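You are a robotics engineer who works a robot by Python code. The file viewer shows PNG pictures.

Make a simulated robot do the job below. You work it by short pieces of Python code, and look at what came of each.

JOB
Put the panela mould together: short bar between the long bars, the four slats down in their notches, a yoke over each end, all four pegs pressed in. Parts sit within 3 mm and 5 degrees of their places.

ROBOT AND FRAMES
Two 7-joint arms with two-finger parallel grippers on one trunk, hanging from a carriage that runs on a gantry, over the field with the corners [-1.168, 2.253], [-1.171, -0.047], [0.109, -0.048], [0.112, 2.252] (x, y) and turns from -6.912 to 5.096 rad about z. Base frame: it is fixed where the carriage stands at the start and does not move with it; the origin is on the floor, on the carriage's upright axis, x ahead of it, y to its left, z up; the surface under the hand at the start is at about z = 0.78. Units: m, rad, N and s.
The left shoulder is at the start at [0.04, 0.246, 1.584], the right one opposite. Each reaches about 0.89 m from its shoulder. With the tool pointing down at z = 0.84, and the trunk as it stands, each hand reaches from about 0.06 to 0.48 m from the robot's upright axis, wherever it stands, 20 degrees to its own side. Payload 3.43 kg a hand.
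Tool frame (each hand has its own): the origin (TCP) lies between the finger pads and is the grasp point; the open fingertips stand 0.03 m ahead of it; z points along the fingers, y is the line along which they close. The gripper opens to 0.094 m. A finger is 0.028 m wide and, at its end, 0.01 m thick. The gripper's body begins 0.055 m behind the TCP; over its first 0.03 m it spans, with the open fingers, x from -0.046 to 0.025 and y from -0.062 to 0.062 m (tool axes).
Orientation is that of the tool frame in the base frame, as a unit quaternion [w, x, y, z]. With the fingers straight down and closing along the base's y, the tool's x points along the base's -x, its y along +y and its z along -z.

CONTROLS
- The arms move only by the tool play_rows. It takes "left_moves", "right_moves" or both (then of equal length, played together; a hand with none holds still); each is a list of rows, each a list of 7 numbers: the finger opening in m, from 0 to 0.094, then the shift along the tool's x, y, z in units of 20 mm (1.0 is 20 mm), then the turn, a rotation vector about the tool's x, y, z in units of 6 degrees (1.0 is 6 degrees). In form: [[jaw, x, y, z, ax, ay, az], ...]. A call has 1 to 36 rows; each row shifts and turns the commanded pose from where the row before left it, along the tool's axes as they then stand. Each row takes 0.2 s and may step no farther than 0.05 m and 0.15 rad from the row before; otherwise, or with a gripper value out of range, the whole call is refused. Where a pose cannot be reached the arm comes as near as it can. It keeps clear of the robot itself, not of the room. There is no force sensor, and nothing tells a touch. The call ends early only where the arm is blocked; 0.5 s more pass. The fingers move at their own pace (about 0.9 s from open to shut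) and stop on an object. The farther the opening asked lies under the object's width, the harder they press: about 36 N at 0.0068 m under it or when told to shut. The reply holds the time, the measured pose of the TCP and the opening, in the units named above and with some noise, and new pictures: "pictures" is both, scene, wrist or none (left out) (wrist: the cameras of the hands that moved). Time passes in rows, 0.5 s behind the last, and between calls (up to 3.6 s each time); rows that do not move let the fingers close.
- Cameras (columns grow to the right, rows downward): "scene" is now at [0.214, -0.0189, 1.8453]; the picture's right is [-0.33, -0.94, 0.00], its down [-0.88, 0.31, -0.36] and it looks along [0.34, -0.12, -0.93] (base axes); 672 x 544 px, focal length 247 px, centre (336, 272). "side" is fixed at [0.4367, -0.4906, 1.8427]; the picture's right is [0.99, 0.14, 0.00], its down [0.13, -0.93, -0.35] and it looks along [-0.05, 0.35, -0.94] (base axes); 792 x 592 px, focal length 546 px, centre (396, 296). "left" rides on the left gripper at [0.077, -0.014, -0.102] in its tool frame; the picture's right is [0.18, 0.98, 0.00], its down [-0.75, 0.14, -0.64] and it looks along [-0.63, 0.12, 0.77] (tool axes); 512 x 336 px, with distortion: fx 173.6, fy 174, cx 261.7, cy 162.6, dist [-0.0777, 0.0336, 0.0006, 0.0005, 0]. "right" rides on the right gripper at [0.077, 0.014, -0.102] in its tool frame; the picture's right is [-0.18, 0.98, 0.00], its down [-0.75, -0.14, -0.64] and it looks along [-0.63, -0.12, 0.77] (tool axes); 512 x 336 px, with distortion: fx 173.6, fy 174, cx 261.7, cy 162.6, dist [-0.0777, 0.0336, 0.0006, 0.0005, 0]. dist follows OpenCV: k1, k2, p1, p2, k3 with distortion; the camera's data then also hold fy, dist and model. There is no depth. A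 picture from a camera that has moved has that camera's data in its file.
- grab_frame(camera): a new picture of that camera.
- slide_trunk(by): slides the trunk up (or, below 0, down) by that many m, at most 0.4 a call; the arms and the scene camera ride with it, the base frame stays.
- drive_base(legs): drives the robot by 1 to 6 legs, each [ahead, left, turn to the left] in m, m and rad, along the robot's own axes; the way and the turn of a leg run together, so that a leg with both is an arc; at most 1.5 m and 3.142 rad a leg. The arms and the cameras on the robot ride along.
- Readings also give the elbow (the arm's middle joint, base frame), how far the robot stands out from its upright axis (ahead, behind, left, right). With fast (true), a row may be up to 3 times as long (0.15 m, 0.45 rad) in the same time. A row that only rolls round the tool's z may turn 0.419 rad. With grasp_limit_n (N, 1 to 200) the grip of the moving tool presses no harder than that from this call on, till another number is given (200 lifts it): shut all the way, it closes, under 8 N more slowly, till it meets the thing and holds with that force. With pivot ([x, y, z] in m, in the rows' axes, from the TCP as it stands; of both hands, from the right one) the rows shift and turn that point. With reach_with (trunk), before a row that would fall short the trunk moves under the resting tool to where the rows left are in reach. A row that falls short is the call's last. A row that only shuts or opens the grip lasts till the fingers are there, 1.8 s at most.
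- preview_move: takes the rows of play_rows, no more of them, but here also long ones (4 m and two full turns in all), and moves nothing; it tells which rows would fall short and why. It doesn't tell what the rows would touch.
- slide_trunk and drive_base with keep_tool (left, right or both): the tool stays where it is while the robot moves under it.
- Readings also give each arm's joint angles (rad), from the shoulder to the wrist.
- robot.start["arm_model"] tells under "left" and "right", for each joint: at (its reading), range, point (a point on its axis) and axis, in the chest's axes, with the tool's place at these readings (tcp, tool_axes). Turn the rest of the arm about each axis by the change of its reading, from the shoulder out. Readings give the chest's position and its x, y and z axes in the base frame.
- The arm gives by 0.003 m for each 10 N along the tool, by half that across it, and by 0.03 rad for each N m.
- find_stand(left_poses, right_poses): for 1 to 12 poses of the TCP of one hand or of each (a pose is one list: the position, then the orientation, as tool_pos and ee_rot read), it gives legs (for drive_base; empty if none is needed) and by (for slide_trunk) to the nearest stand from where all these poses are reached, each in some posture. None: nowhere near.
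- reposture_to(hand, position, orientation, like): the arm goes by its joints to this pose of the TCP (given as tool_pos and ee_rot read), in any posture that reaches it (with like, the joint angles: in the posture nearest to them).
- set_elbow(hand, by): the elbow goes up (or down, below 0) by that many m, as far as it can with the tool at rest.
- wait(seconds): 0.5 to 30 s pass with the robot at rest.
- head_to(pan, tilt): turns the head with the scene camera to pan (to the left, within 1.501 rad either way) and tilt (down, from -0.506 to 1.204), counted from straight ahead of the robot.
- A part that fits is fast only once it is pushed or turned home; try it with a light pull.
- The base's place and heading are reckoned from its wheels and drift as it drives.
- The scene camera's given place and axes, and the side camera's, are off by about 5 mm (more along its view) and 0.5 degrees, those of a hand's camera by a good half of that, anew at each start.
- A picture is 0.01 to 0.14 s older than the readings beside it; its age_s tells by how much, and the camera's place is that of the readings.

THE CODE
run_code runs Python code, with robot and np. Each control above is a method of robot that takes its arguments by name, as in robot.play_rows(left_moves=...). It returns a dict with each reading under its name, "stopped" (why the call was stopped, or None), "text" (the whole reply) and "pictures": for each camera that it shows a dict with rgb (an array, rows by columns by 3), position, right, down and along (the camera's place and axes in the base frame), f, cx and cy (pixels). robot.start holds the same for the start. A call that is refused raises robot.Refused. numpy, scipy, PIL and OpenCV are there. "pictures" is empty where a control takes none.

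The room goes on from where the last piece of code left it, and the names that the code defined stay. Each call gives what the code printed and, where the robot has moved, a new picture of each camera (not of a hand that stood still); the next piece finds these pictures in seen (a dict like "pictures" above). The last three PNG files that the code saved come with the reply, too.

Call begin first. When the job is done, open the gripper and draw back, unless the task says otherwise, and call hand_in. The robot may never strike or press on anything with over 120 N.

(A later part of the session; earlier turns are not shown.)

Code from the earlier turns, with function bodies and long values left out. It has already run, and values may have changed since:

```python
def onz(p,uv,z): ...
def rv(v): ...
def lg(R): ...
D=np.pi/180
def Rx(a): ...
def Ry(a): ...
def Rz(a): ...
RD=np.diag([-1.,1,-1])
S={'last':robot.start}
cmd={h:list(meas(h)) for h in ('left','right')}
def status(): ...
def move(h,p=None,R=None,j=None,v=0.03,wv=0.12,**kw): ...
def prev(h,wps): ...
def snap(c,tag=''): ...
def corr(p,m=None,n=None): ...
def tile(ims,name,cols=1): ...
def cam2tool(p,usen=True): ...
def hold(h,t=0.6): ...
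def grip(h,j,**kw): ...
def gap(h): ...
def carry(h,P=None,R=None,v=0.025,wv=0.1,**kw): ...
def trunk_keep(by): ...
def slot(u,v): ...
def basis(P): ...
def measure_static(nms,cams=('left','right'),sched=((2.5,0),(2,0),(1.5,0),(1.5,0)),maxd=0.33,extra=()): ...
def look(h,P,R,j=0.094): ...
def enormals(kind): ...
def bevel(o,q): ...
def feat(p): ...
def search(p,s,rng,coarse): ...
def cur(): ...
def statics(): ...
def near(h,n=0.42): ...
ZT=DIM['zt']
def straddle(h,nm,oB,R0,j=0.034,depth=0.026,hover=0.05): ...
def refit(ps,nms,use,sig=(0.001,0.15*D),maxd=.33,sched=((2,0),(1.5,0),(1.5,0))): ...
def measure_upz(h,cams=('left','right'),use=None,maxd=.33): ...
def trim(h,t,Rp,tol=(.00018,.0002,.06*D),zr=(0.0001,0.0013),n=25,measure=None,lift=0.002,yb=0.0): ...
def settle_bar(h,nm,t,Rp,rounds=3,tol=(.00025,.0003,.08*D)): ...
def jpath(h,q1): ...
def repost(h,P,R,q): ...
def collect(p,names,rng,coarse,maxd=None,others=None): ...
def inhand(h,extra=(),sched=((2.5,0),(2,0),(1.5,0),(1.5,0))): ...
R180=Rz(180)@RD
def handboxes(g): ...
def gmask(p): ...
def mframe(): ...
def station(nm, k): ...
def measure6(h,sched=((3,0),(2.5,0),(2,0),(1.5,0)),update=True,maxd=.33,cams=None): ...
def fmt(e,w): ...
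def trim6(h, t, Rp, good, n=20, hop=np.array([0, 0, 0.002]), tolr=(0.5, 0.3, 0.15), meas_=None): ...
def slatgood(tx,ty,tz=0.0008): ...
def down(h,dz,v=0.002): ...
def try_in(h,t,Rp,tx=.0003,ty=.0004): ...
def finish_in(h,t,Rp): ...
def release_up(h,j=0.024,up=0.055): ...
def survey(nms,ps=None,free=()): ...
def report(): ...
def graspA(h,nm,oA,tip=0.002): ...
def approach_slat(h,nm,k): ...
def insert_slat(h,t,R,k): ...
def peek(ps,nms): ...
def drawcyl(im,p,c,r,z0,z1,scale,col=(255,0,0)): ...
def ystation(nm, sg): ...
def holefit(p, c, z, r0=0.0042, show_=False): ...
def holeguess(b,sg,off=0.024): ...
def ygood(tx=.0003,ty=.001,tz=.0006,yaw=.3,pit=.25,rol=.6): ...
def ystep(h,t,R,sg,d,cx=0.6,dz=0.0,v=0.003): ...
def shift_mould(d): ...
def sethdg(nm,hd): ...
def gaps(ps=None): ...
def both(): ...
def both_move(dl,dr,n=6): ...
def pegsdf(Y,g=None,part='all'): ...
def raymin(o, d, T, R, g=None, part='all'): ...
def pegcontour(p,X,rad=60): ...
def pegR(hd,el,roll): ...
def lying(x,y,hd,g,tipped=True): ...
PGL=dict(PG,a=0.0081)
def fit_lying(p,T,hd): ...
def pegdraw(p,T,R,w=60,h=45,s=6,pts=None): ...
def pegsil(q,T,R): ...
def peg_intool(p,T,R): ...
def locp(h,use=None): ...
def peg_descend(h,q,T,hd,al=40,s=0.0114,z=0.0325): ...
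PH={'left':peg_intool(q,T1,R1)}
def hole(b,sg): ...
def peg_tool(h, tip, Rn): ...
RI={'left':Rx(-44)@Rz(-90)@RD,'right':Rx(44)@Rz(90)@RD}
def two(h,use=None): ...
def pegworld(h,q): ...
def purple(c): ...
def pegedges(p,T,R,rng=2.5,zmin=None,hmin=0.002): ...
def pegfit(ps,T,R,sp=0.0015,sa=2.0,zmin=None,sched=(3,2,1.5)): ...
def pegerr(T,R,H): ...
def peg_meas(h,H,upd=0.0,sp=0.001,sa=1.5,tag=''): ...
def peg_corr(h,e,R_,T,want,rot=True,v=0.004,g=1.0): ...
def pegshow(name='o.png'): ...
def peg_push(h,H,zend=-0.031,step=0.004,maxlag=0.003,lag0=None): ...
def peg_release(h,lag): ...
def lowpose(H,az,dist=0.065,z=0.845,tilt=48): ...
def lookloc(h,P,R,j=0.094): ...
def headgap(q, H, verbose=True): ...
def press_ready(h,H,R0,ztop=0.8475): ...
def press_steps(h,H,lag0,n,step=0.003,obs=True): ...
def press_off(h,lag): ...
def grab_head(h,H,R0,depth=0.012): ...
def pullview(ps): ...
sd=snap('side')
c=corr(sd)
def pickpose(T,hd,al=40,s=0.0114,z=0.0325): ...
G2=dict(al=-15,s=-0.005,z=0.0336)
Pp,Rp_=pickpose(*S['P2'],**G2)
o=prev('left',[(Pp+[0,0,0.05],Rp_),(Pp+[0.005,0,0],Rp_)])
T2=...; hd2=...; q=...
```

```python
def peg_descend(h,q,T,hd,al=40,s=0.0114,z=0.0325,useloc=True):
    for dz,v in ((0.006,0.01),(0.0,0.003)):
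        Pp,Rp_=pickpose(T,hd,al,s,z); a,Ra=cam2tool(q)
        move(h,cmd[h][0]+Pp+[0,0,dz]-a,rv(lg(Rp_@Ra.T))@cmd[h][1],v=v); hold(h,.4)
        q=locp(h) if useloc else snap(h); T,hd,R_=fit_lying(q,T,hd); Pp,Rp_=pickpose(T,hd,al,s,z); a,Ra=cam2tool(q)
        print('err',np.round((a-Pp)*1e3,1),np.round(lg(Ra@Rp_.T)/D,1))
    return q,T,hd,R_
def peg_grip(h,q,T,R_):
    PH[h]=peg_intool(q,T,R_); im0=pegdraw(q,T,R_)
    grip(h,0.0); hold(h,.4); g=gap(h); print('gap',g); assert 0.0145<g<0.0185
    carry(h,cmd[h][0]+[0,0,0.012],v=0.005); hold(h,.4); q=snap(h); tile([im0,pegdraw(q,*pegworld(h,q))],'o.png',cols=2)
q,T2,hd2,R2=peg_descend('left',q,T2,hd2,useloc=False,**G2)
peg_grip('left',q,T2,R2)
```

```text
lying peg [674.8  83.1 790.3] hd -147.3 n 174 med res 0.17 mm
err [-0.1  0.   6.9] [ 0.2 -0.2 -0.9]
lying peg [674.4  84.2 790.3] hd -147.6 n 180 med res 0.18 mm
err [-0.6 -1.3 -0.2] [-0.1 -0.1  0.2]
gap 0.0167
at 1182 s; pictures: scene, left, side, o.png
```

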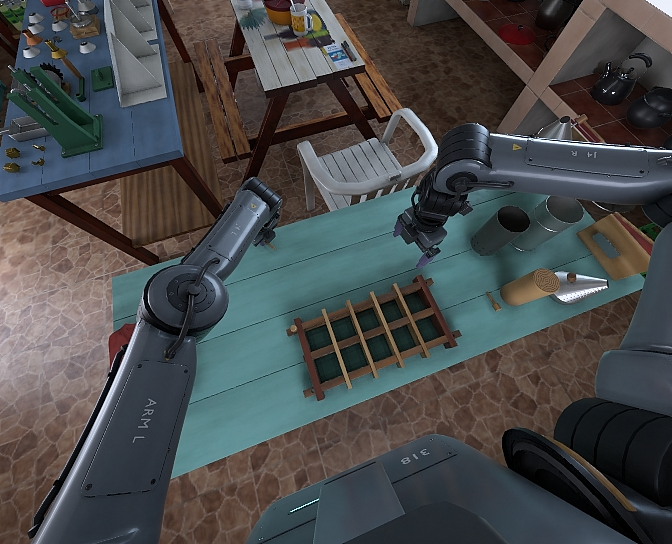

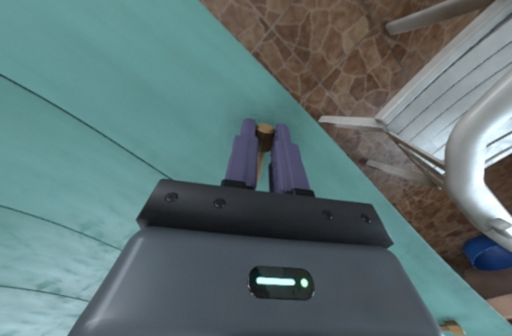

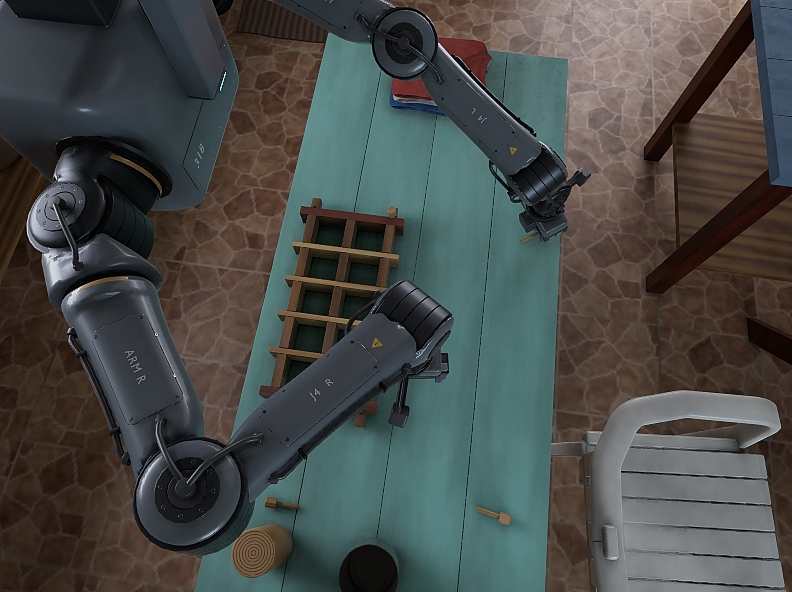

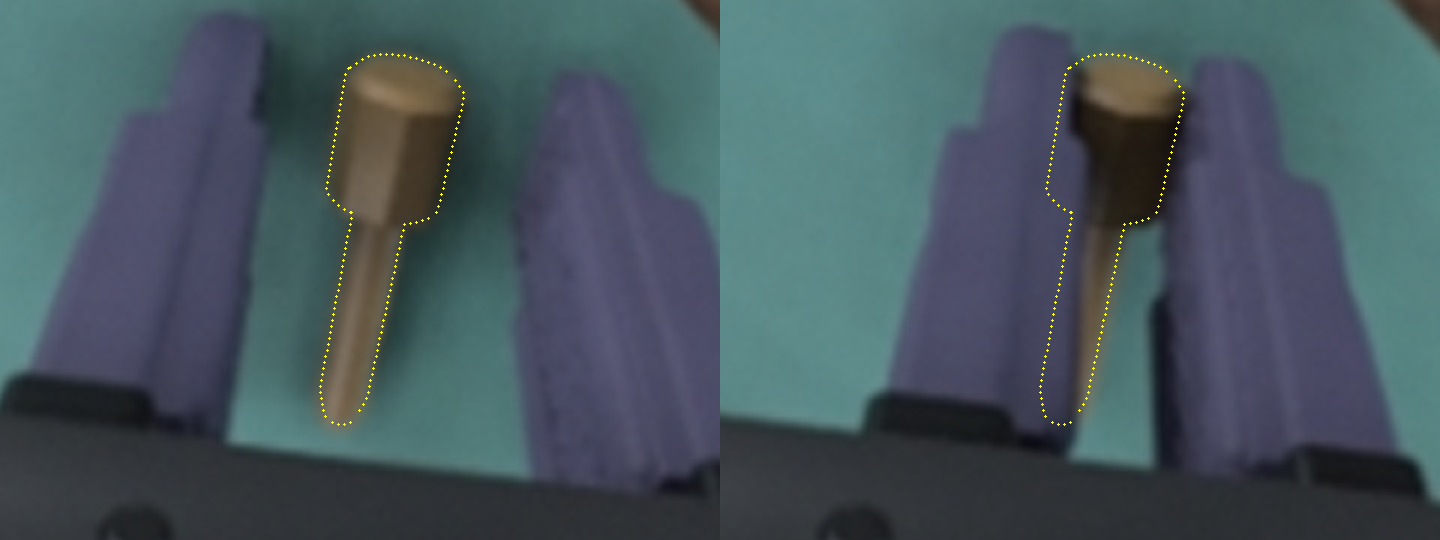

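```python
carry('left',[0.60,0.10,0.86],v=0.02); carry('left',[0.50,0.16,0.88])
Pp,Rp_=pickpose(*S['P3'],**G2)
o=prev('right',[([0.52,-0.38,0.94],Rz(160)@RD),(Pp+[0,0,0.06],Rp_),(Pp+[0.005,0,0],Rp_)]); print(o)
if 'every' in o:
    move('right',[0.52,-0.38,0.94],Rz(160)@RD,j=0.04); move('right',Pp+[0,0,0.06],Rp_); move('right',Pp+[0,0,0.03],Rp_); hold('right',.4); q=snap('right')
    T3,hd3,R3=fit_lying(q,*S['P3']); tile([pegdraw(q,T3,R3)],'o.png')
status()
```

```text
every row is in reach
lying peg [ 639.2 -499.7  790.3] hd 168.4 n 162 med res 0.26 mm
left p [0.502  0.1608 0.8817] dp mm [2.  0.8 1.7] dR deg [-0.19  0.06  0.38] gap 0.0167 q [ 1.655  0.421 -2.089  1.719 -1.155 -0.239  0.286]
right p [ 0.6279 -0.4935  0.8392] dp mm [ 4.1  2.2 -4.5] dR deg [-0.09  0.34 -0.36] gap 0.04 q [ 1.506  0.747 -2.175  0.923 -0.771  0.201 -1.021]
chest [0.0007, -0.0008, 1.2652] base [-0.0006, 0.0014, -0.002] t 1189.9 stopped None
at 1190 s; pictures: scene, right, left, side, o.png
```

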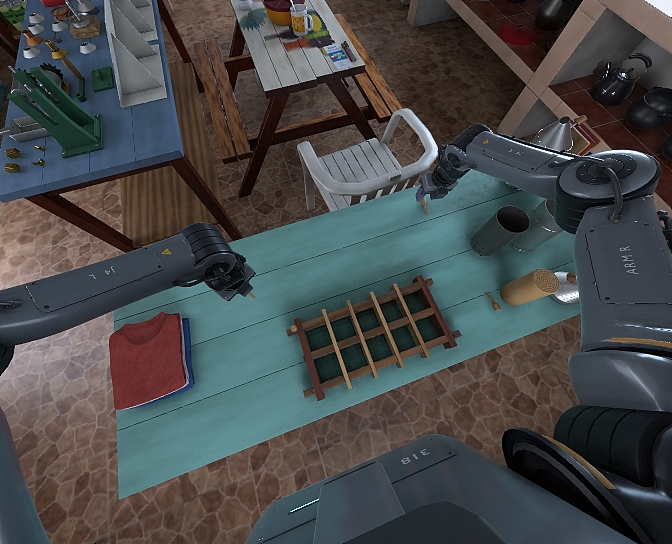

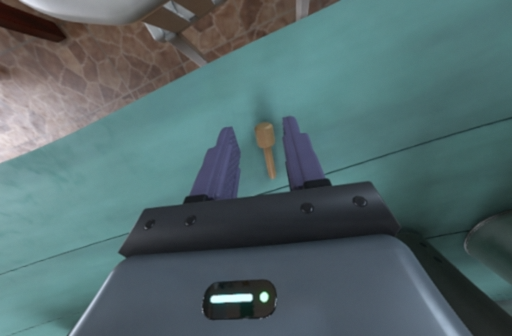

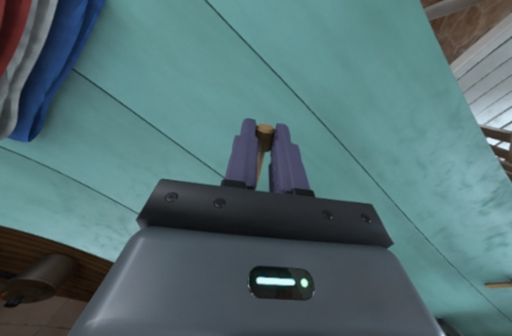

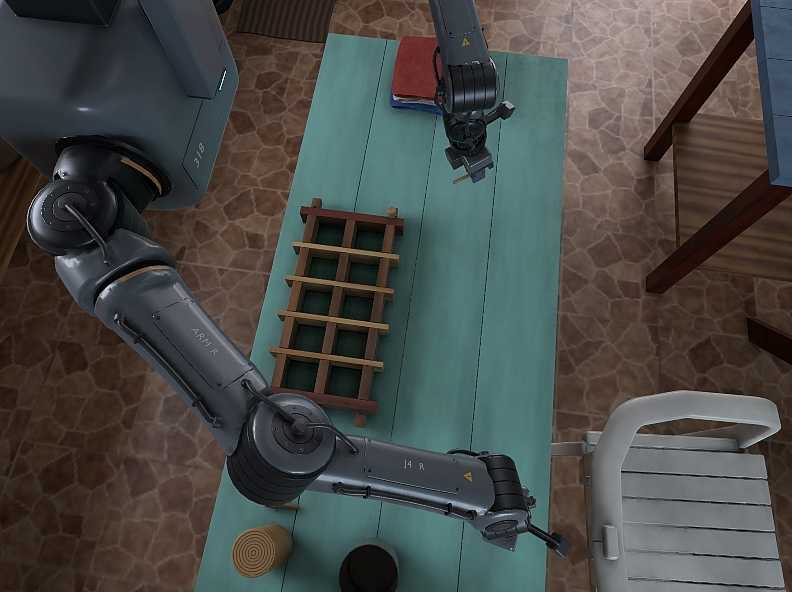

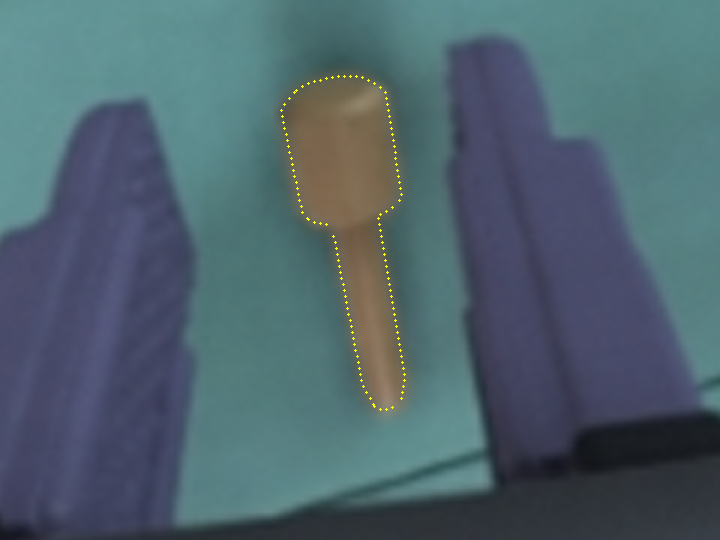

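```python
q,T3,hd3,R3=peg_descend('right',q,T3,hd3,useloc=False,**G2)
peg_grip('right',q,T3,R3)
carry('right',[0.58,-0.44,0.87],v=0.02); carry('right',[0.50,-0.34,0.89])
trunk_keep(0.13)
def laypose(h,x,y,hd):
    T,el=lying(x,y,hd*D,PGL); R_=pegR(hd*D,el,0); Ra=R_@PH[h][1].T; return T-Ra@PH[h][0],Ra
ST={'left':(0.41,0.21,-92),'right':(0.46,-0.33,95)}
for h in ST:
    P_,Ra=laypose(h,*ST[h]); print(h,P_,prev(h,[(P_+[0,0,0.05],Ra),(P_,Ra)]))
status()
```

```text
lying peg [ 639.5 -499.9  790.3] hd 168.4 n 178 med res 0.09 mm
err [-1.9 -0.3  6.2] [ 0.2 -0.2  0.1]
lying peg [ 639.9 -499.9  790.3] hd 168.6 n 180 med res 0.13 mm
err [0.4 0.5 0.8] [-0.3 -0.2  0. ]
gap 0.0162
trunk [-0.0001, 0.0007, 1.3962] None []
left [0.4102 0.1933 0.8135] every row is in reach
right [ 0.4593 -0.3148  0.8145] every row is in reach
left p [0.5024 0.1613 0.8792] dp mm [ 2.4  1.3 -0.8] dR deg [-0.19  0.06  0.38] gap 0.0167 q [ 1.407  0.314 -2.196  1.44  -0.923 -0.326  0.155]
right p [ 0.505  -0.3365  0.8838] dp mm [ 5.   3.5 -6.2] dR deg [-0.12  0.3  -0.11] gap 0.0162 q [ 1.401  0.806 -2.171  1.539 -0.688 -0.304 -0.67 ]
chest [-0.0001, 0.0007, 1.3962] base [-0.0006, 0.0014, -0.002] t 1201.2 stopped None
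at 1201 s; pictures: scene, right, side, o.png
```

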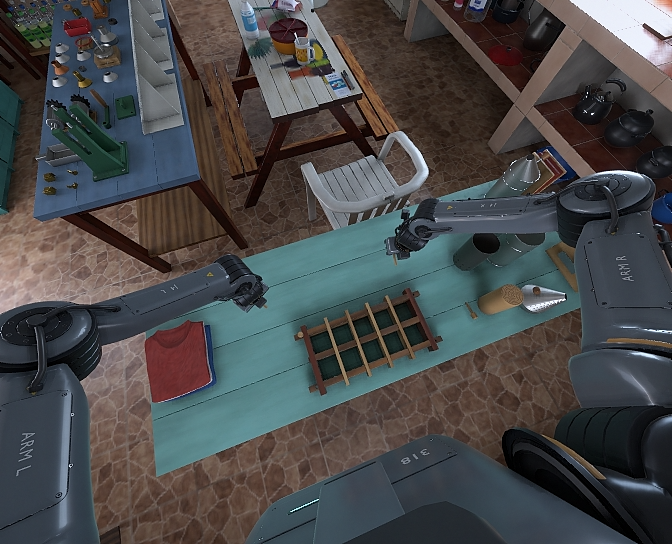

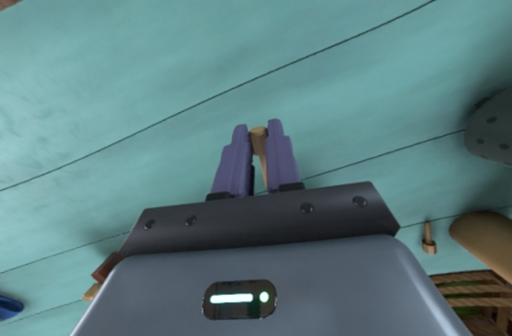

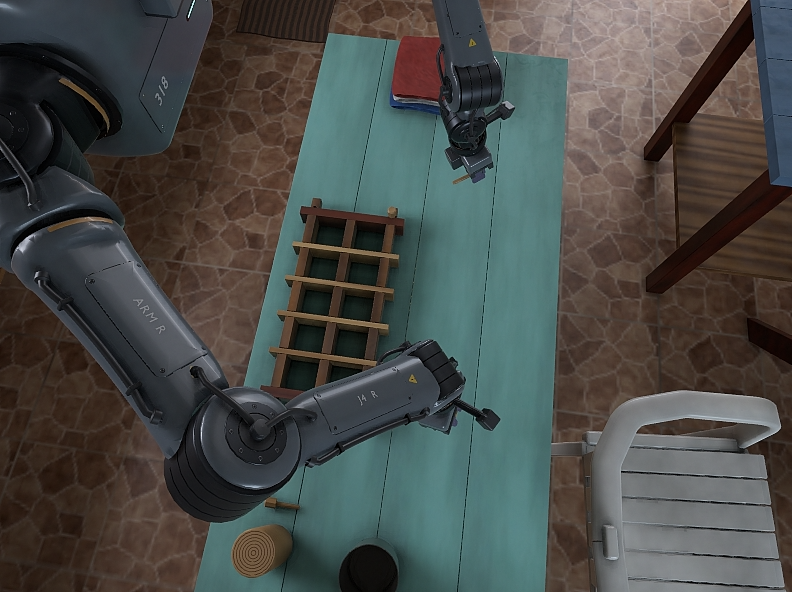

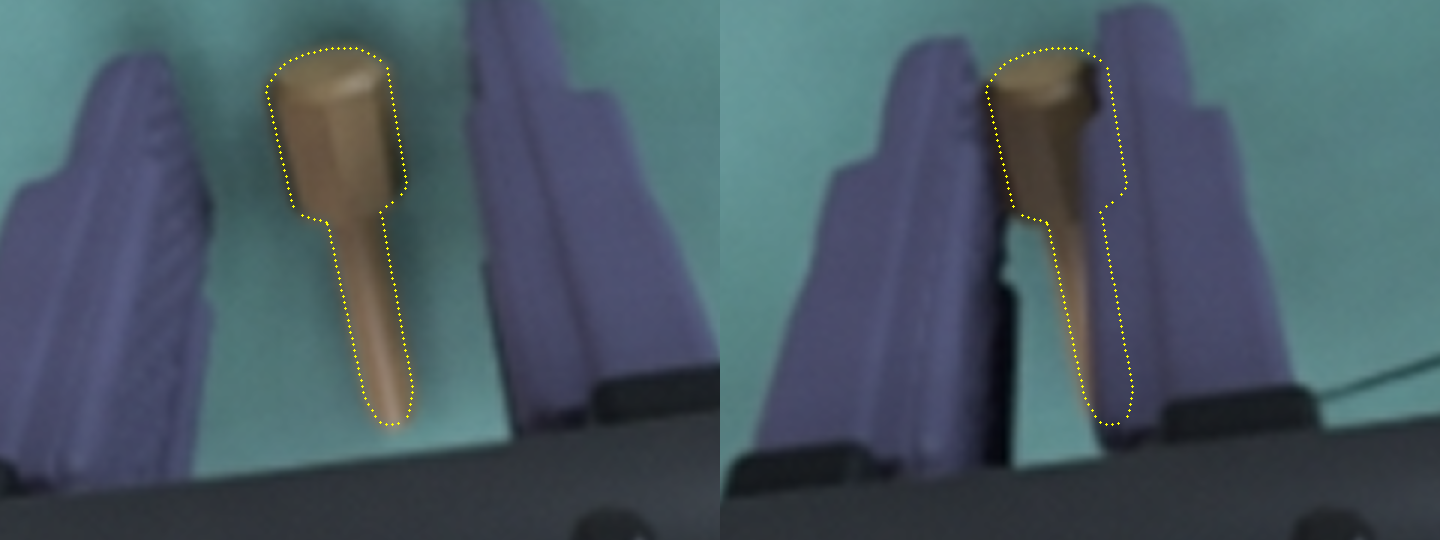

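```python
def peg_lay(h,x,y,hd):
    P_,Ra=laypose(h,x,y,hd); carry(h,P_+[0,0,0.05],Ra); carry(h,P_+[0,0,0.014],Ra,v=0.012); hold(h,.4)
    for dz,v in ((0.004,0.006),(-0.0007,0.002)):
        q=snap(h); a,Rm=cam2tool(q); carry(h,cmd[h][0]+P_+[0,0,dz]-a,rv(lg(Ra@Rm.T))@cmd[h][1],v=v); hold(h,.4)
    q=snap(h); a,Rm=cam2tool(q); print('laid at',np.round((a-P_)*1e3,1))
    grip(h,0.022); hold(h,.6); grip(h,0.04); hold(h,.4); move(h,cmd[h][0]+[0,0,0.03],v=0.01); hold(h,.4); q=snap(h); del PH[h]
    T,hd_,R_=fit_lying(q,[x,y],hd*D); return T,hd_,pegdraw(q,T,R_)
T2,hd2,i2=peg_lay('left',*ST['left']); T3,hd3,i3=peg_lay('right',*ST['right'])
tile([i2,i3],'o.png',cols=2)
```

```text
laid at [ 0.4 -0.2  0.8]
lying peg [407.9 210.3 790.3] hd -91.4 n 156 med res 0.21 mm
laid at [-1.3 -1.1 -0. ]
lying peg [ 457.  -330.1  790.3] hd 93.8 n 160 med res 0.32 mm
at 1224 s; pictures: scene, right, left, side, o.png
```

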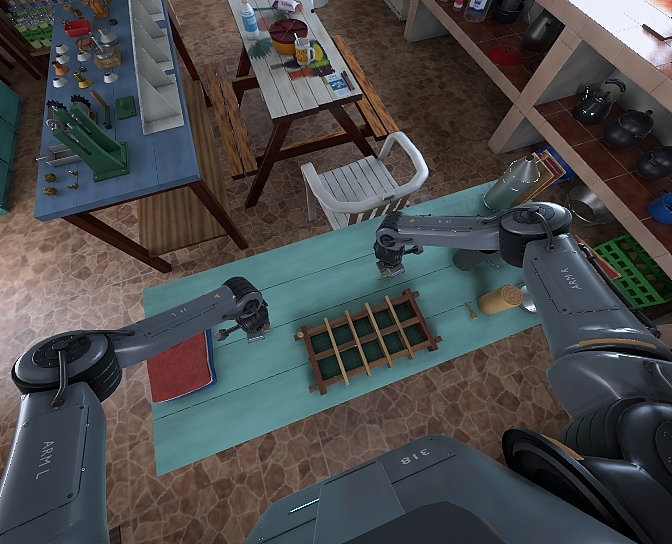

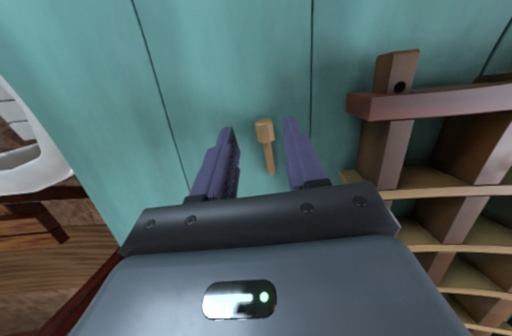

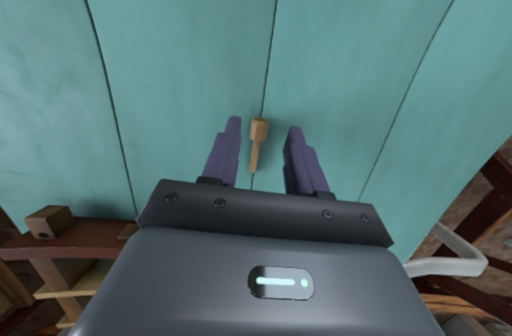

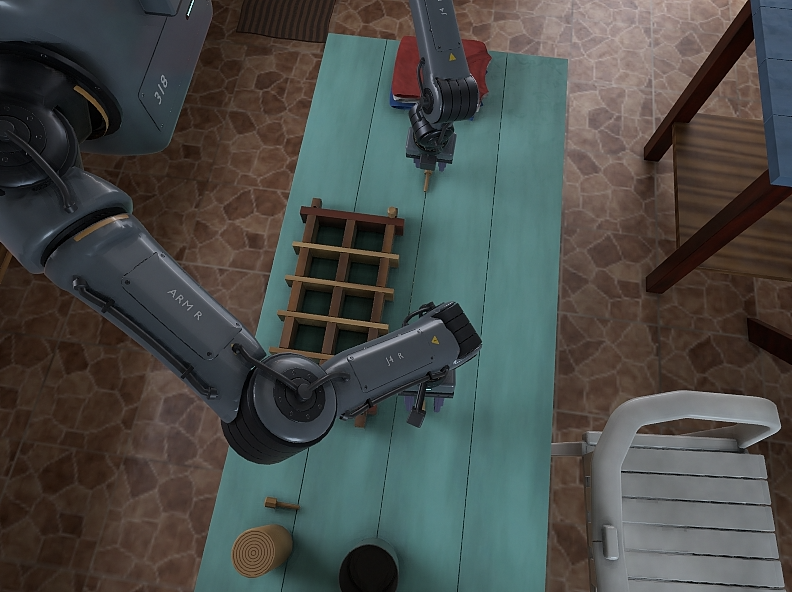

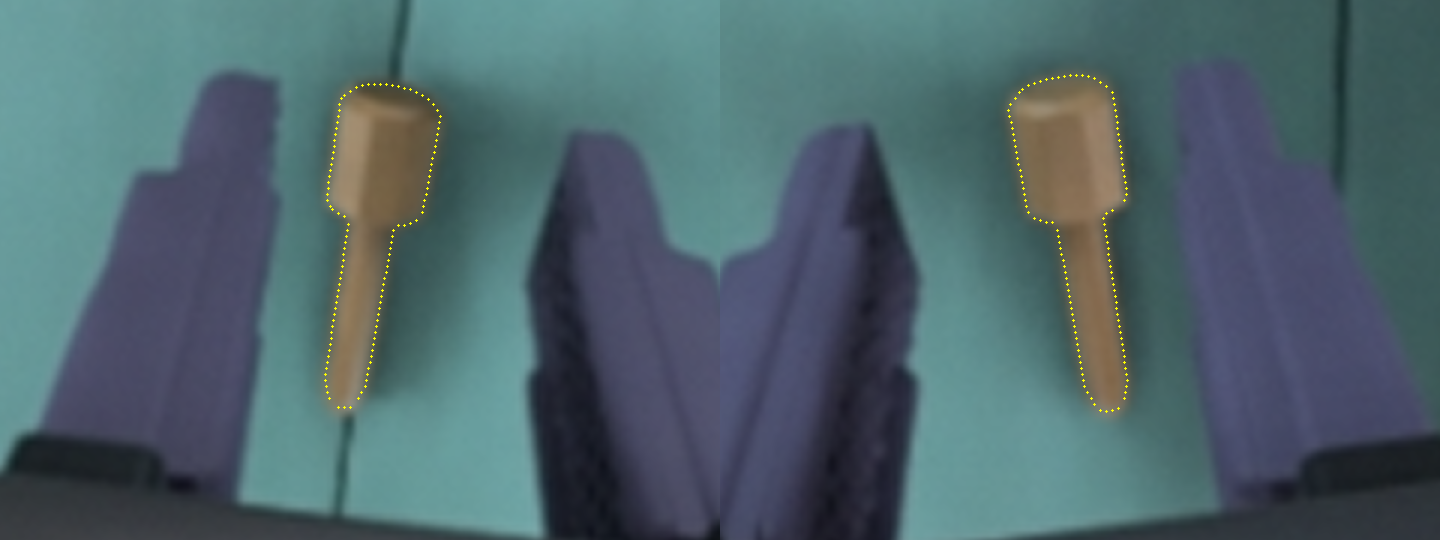

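```python
move('right',[0.45,-0.30,0.93],Rz(120)@RD); move('left',[0.41,0.21,0.92],Rz(-120)@RD)
trunk_keep(0.055)
def peg_pick(h,T,hd):
    sg=1 if h=='left' else -1; Pp,Rp_=pickpose(T,hd)
    way=[([Pp[0],Pp[1],0.91],Rz(-sg*170)@RD),([Pp[0],Pp[1]+sg*0.01,0.91],Rx(-sg*20)@Rz(-sg*225)@RD),(Pp+[0,0,0.028],Rp_)]
    o=prev(h,way+[(Pp,Rp_)]); assert 'every' in o,o
    for P_,R_ in way: move(h,P_,R_,j=0.04)
    hold(h,.4); q=locp(h); T,hd,R_=fit_lying(q,T,hd)
    q,T,hd,R_=peg_descend(h,q,T,hd); peg_grip(h,q,T,R_); print(PH[h][0]*1e3,PH[h][1][:,2])
peg_pick('left',T2,hd2); status()
```

```text
trunk [-0.0007, 0.0002, 1.4504] None []
lying peg [408.2 209.6 790.3] hd -91.1 n 160 med res 0.26 mm
lying peg [408.  210.1 790.3] hd -91.1 n 178 med res 0.14 mm
err [ 0.5 -0.5  5.1] [-0.2 -0.  -0.1]
lying peg [408.3 209.6 790.3] hd -91.3 n 184 med res 0.15 mm
err [ 0.   0.2 -0.8] [-0.2  0.1  0. ]
gap 0.0154
[-13.0461   0.0134  17.1905] [0.6883 0.0003 0.7254]
left p [0.4079 0.213  0.8237] dp mm [1.4 1.2 1.1] dR deg [-0.49  0.11  0.2 ] gap 0.0154 q [ 1.026  0.66  -2.222  1.187 -0.086  0.475 -2.445]
right p [ 0.4538 -0.2966  0.9267] dp mm [ 3.8  3.4 -3.3] dR deg [-0.1   0.06 -0.41] gap 0.0402 q [ 1.22   0.773 -1.89   1.494 -0.986 -0.209  0.183]
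chest [-0.0002, 0.0008, 1.4513] base [-0.0006, 0.0014, -0.002] t 1240.6 stopped None
at 1241 s; pictures: scene, right, left, side, o.png
```

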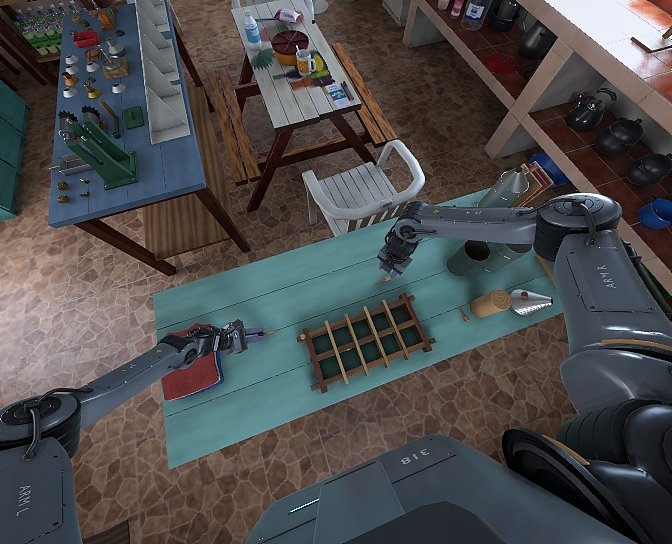

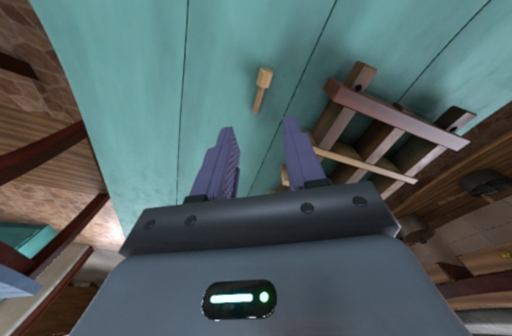

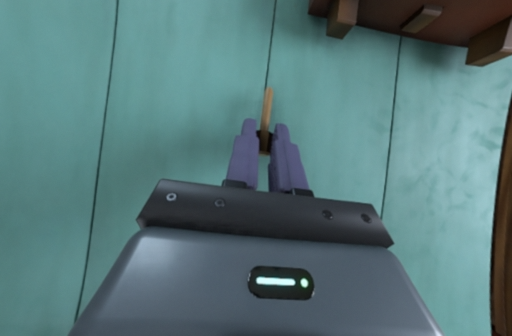

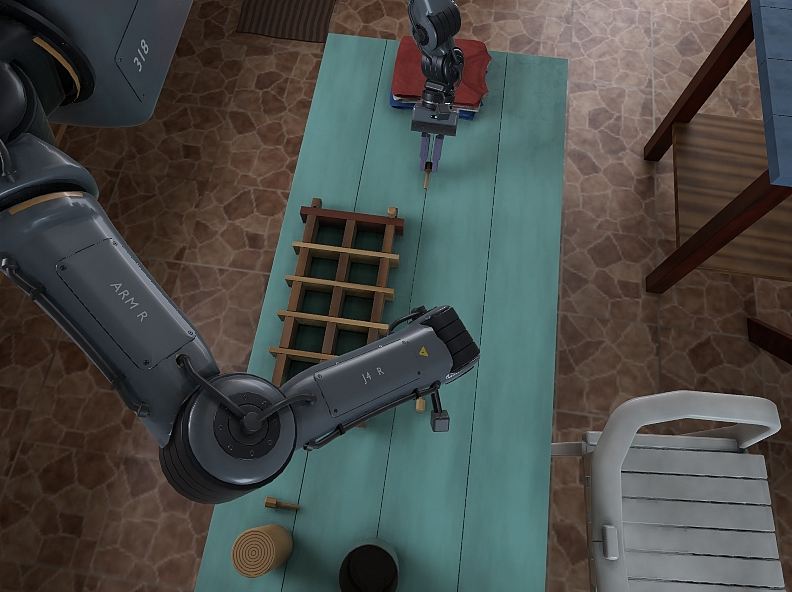

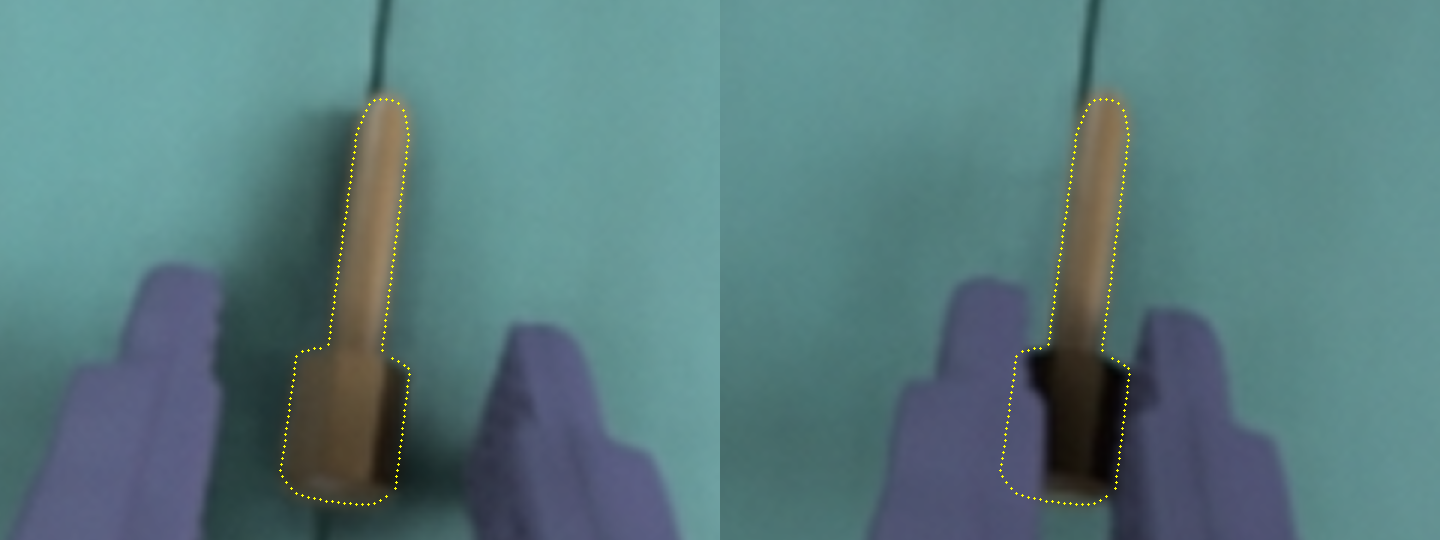

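```python
def peg_roll(h,H):
    sg=1 if h=='left' else -1
    carry(h,cmd[h][0]*[1,1,0]+[0,0,0.93]); carry(h,None,cmd[h][1]@Rz(-sg*90),wv=0.14)
    Pt,Rt_=peg_tool(h,H+[0,sg*0.004,0.03],RI[h]); carry(h,cmd[h][0]+[0,0,0.02],Rt_,wv=0.14); return Pt,Rt_
H=hole('L1',1)+[0,0.0002,0]; print(H)
Pt,Rt_=peg_roll('left',H)
print(prev('left',[([0.25,0.16,0.94],Rt_),(Pt,Rt_),(Pt-[0,0.004,0.066],Rt_)]))
for dx in (0.022,0.04,0.06):
    print(dx,prev('right',[([0.34,-0.2,0.93],Rz(170)@RD),([H[0]+dx,H[1]-0.125,0.88],Ry(28)@R180)]))
```

```text
[0.1809 0.058  0.814 ]
every row is in reach
0.022 every row is in reach
0.04 every row is in reach
0.06 every row is in reach
at 1248 s; pictures: scene, left, side
```

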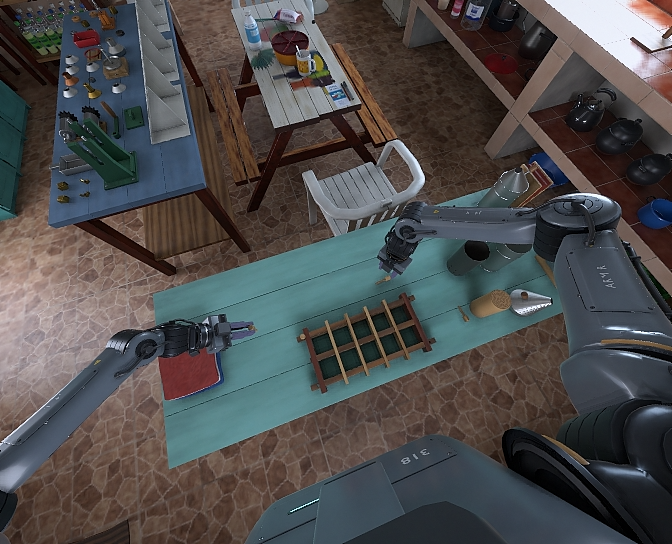

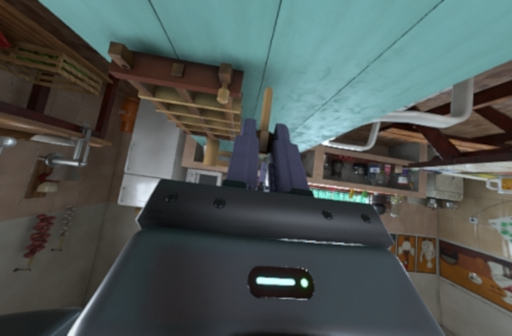

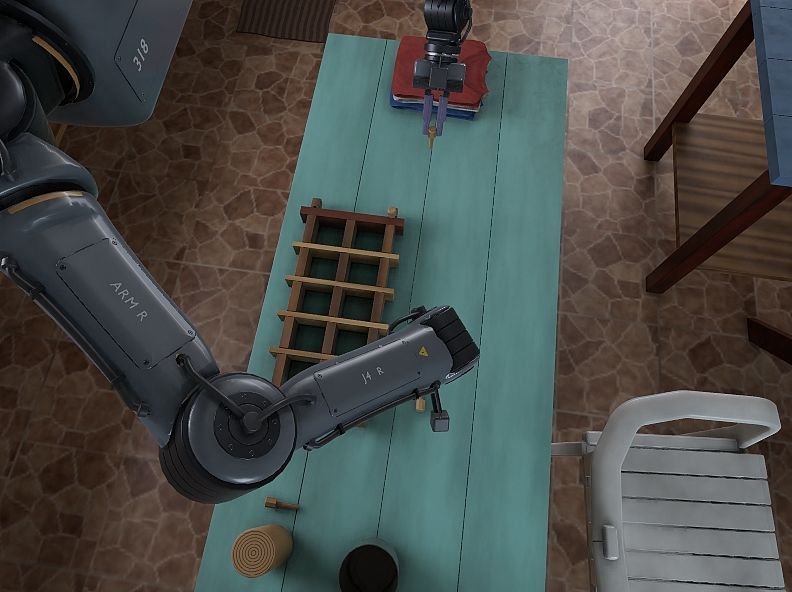

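```python
def peg_aim(h,H):
    sg=1 if h=='left' else -1
    e,a,T,R_=peg_meas(h,H,upd=1,sp=0.0015,sa=2.0); pegshow('o2.png'); assert np.abs(S['pegx'][:3]).max()<2.2 and min(S['pegn'])>25
    o=holefit(S['pps'][0],H,H[2]); print('hole',None if o is None else ((o[0]-H[:2])*1e3,o[1:]))
    peg_corr(h,e,R_,T,[0,sg*0.001,0.015]); e,a,T,R_=peg_meas(h,H)
    peg_corr(h,e,R_,T,[0,sg*0.0003,0.0035],rot=np.abs(a).max()>.5,v=0.003); e,a,T,R_=peg_meas(h,H)
    for i in range(5):
        if np.hypot(e[0],e[1])<0.0007 and np.abs(a).max()<1.0: break
        peg_corr(h,e,R_,T,[0,0,0.0035+0.001*(i%2)],rot=np.abs(a).max()>.7,v=0.003,g=.85); e,a,T,R_=peg_meas(h,H)
    pegshow(); return e
carry('left',[0.25,0.16,0.94]); carry('left',Pt+[0,0,0.01]); carry('left',Pt,v=0.006)
move('right',[0.34,-0.2,0.93],Rz(170)@RD,j=0.01); move('right',[H[0]+0.03,H[1]-0.125,0.88],Ry(28)@R180); hold('right',.4)
e=peg_aim('left',H)
```

```text
tip [ 3.03  2.59 30.48] lean [-0.31  0.21] vs grip [-0.5   0.84 -1.29 -0.17 -0.73] [70, 75] gap 15.4
hole (array([-0.2993,  0.6115]), (np.float64(0.003951695116375309), np.float64(0.0002863449993789266), 31))
 tip [-0.55  1.55 15.63] lean [-0.31  0.82] vs grip [-0.13  0.24  0.17 -0.5  -0.72] [70, 47] gap 15.4
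 tip [-0.64  0.73  3.49] lean [ 0.04 -0.05] vs grip [-0.12  0.2   0.24 -0.42 -0.5 ] [77, 24] gap 15.4
 tip [0.38 0.5  3.53] lean [0.1  0.02] vs grip [-0.11  0.36  0.29 -0.39 -0.57] [79, 24] gap 15.4
at 1261 s; pictures: scene, right, left, side, o2.png, o.png
```

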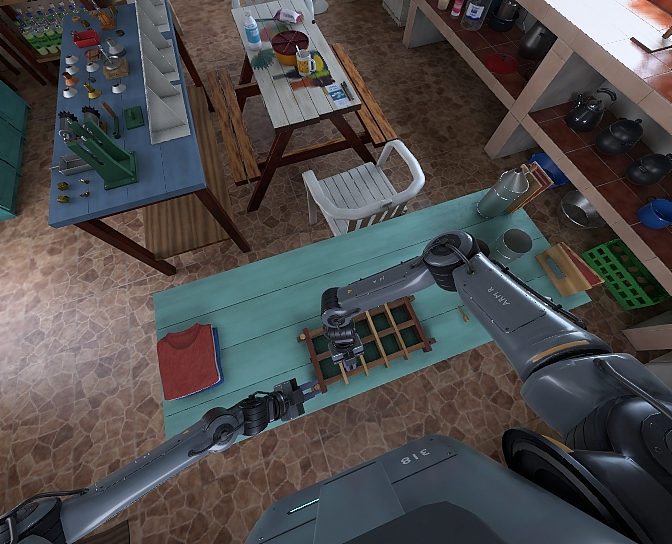

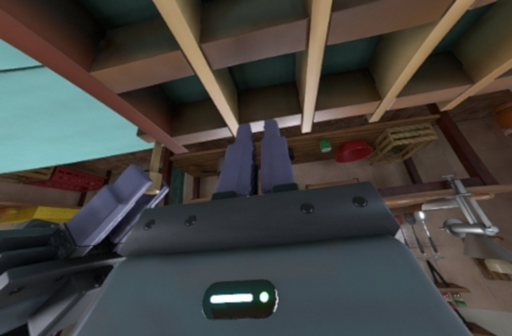

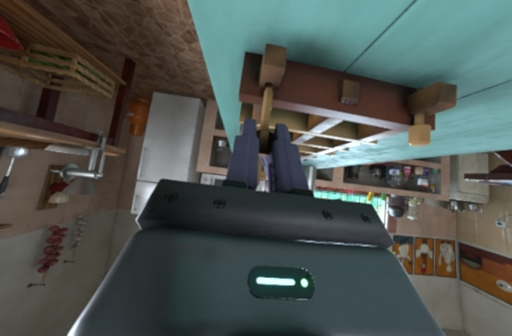

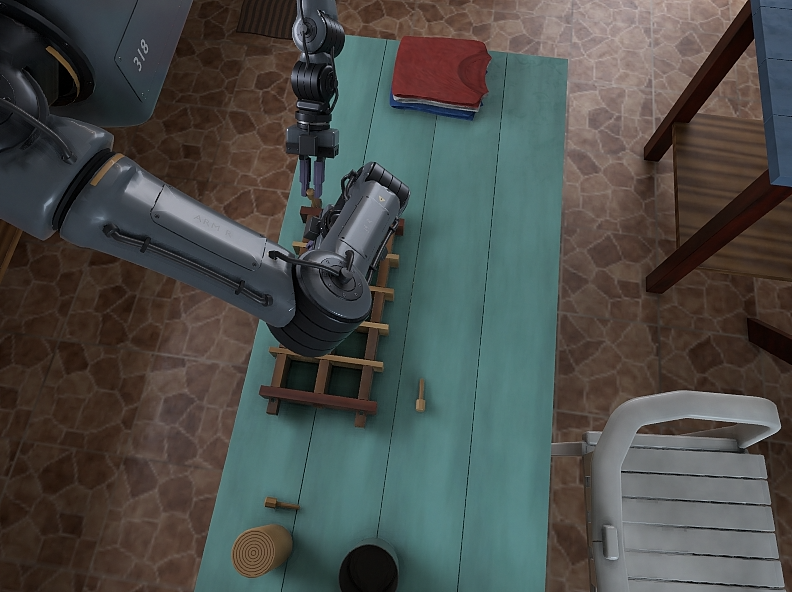

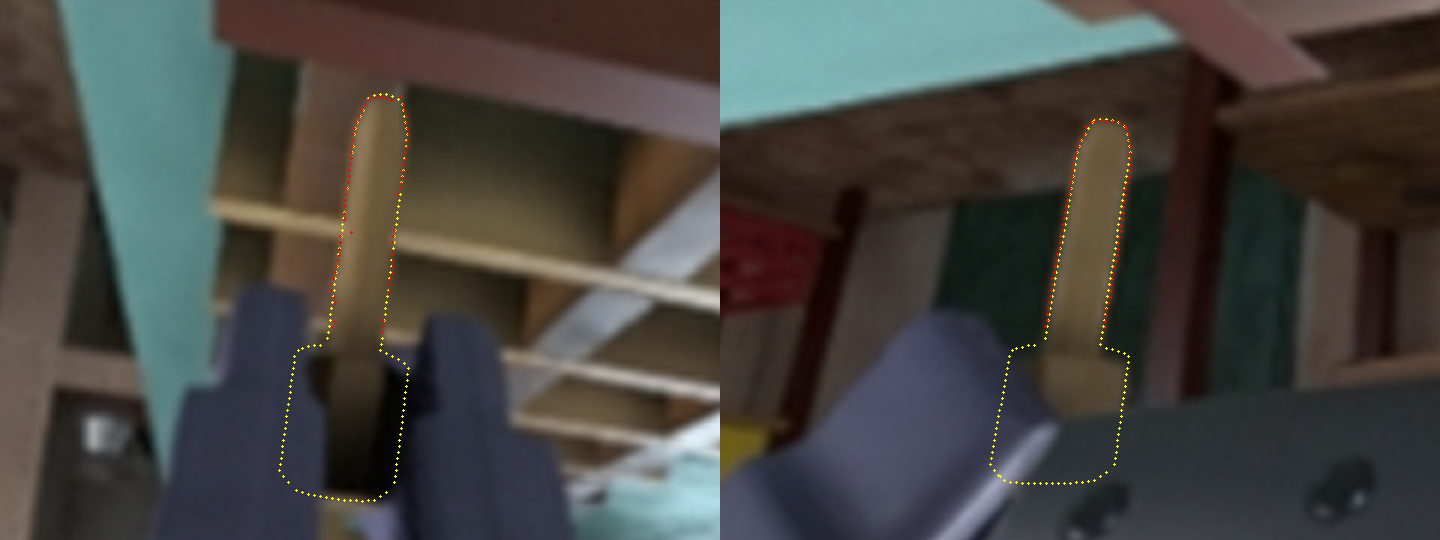

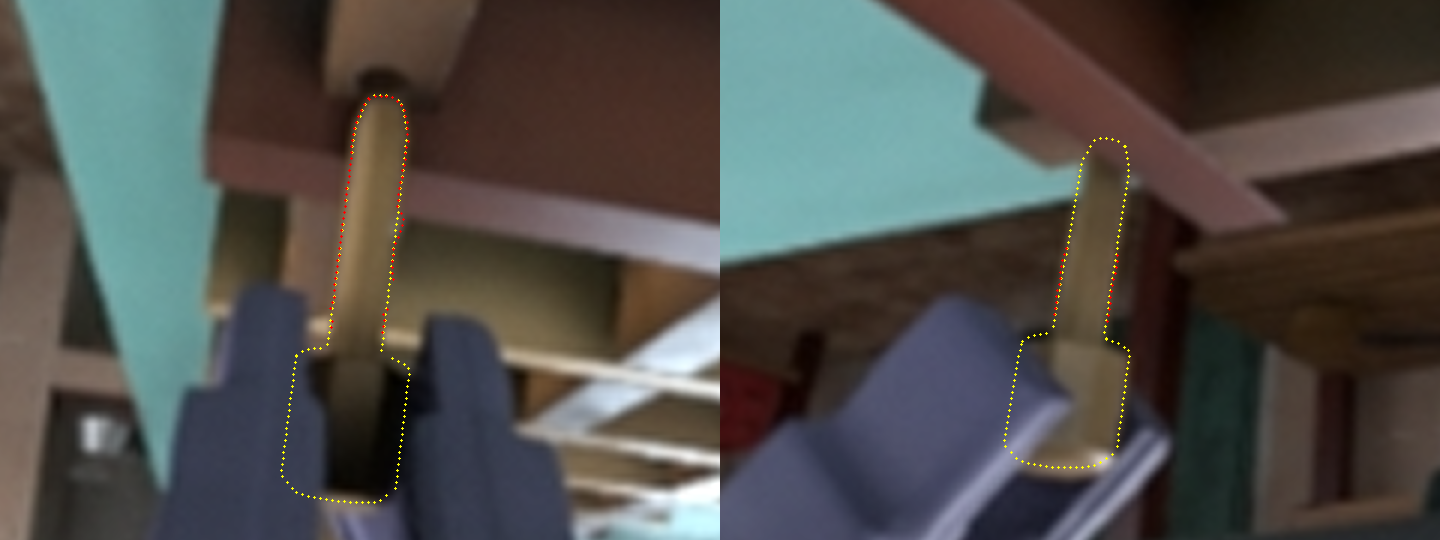

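```python
def peg_enter(h,H,e):
    a_,_=cam2tool(S['pps'][0]); lag0=a_-cmd[h][0]
    move(h,cmd[h][0]+[-e[0]*.8,-e[1]*.6,-e[2]-0.004],v=0.002); hold(h,.4)
    e,a,T,R_=peg_meas(h,H); a_,_=cam2tool(S['pps'][0]); lag=a_-cmd[h][0]-lag0; print('lag',lag*1e3)
    if e[2]>-0.0018 or np.abs(a).max()>2: print('did not enter'); return e,lag
    return peg_push(h,H,zend=-0.033,maxlag=0.004,lag0=lag0)
e,lag=peg_enter('left',H,e); pegshow()
```

```text
tip [-0.24  0.05 -5.19] lean [ 0.09 -0.3 ] vs grip [-0.14  0.12 -0.   -0.42 -0.21] [51, 8] gap 15.4
lag [-0.2917  0.0482 -0.8821]
tip [-0.1 -0.1 -8.3] lean [-0.  -0.4] vs grip [-0.21  0.04 -0.   -0.58 -0.15] lag [-0.1  0.1 -0. ] obs n [-1.4  0.5 -0.3] gap 15.4
tip [ -0.   -0.1 -12.3] lean [ 0.1 -0.4] vs grip [-0.16 -0.03 -0.   -0.39 -0.19] lag [-0.1  0.1 -0. ] obs n [-1.4  0.5 -0.3] gap 15.4
tip [ -0.2  -0.3 -16.3] lean [ 0.5 -0.5] vs grip [-0.07  0.07 -0.   -0.09  0.06] lag [-0.4 -0.3  0. ] obs n [-1.3  0.4 -0.3] gap 15.4
tip [  0.2  -0.6 -20.5] lean [ 0.5 -0.8] vs grip [-0.05  0.19 -0.    0.08  0.45] lag [ 0.1 -0.8 -0.2] obs n [-1.4  0.4 -0.2] gap 15.4
tip [  0.5  -0.6 -24.9] lean [ 0.7 -1.2] vs grip [-0.05  0.26 -0.01  0.14  0.71] lag [ 0.3 -0.8 -0.6] obs n [-1.3  0.5 -0.5] gap 15.4
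tip [  0.6  -1.  -28.2] lean [ 0.8 -0.8] vs grip [ 0.02  0.18 -0.    0.19  0.5 ] lag [ 0.2 -1.2  0.2] obs n [-1.2  0.5 -0.4] gap 15.4
tip [  0.2  -0.4 -30.4] lean [ 0.6 -0.7] vs grip [-0.02  0.14 -0.    0.12  0.4 ] lag [ 0.1 -0.6  1.9] obs n [ 0.2 -0.2 -0.4] gap 15.4
tip [  0.3  -1.5 -30.6] lean [ 0.7 -1.4] vs grip [-0.03  0.14 -0.    0.14  0.39] lag [ 0.1 -0.9  5.1] obs n [ 0.  -0.  -0.3] gap 15.4
at 1273 s; pictures: scene, left, side, o.png
```

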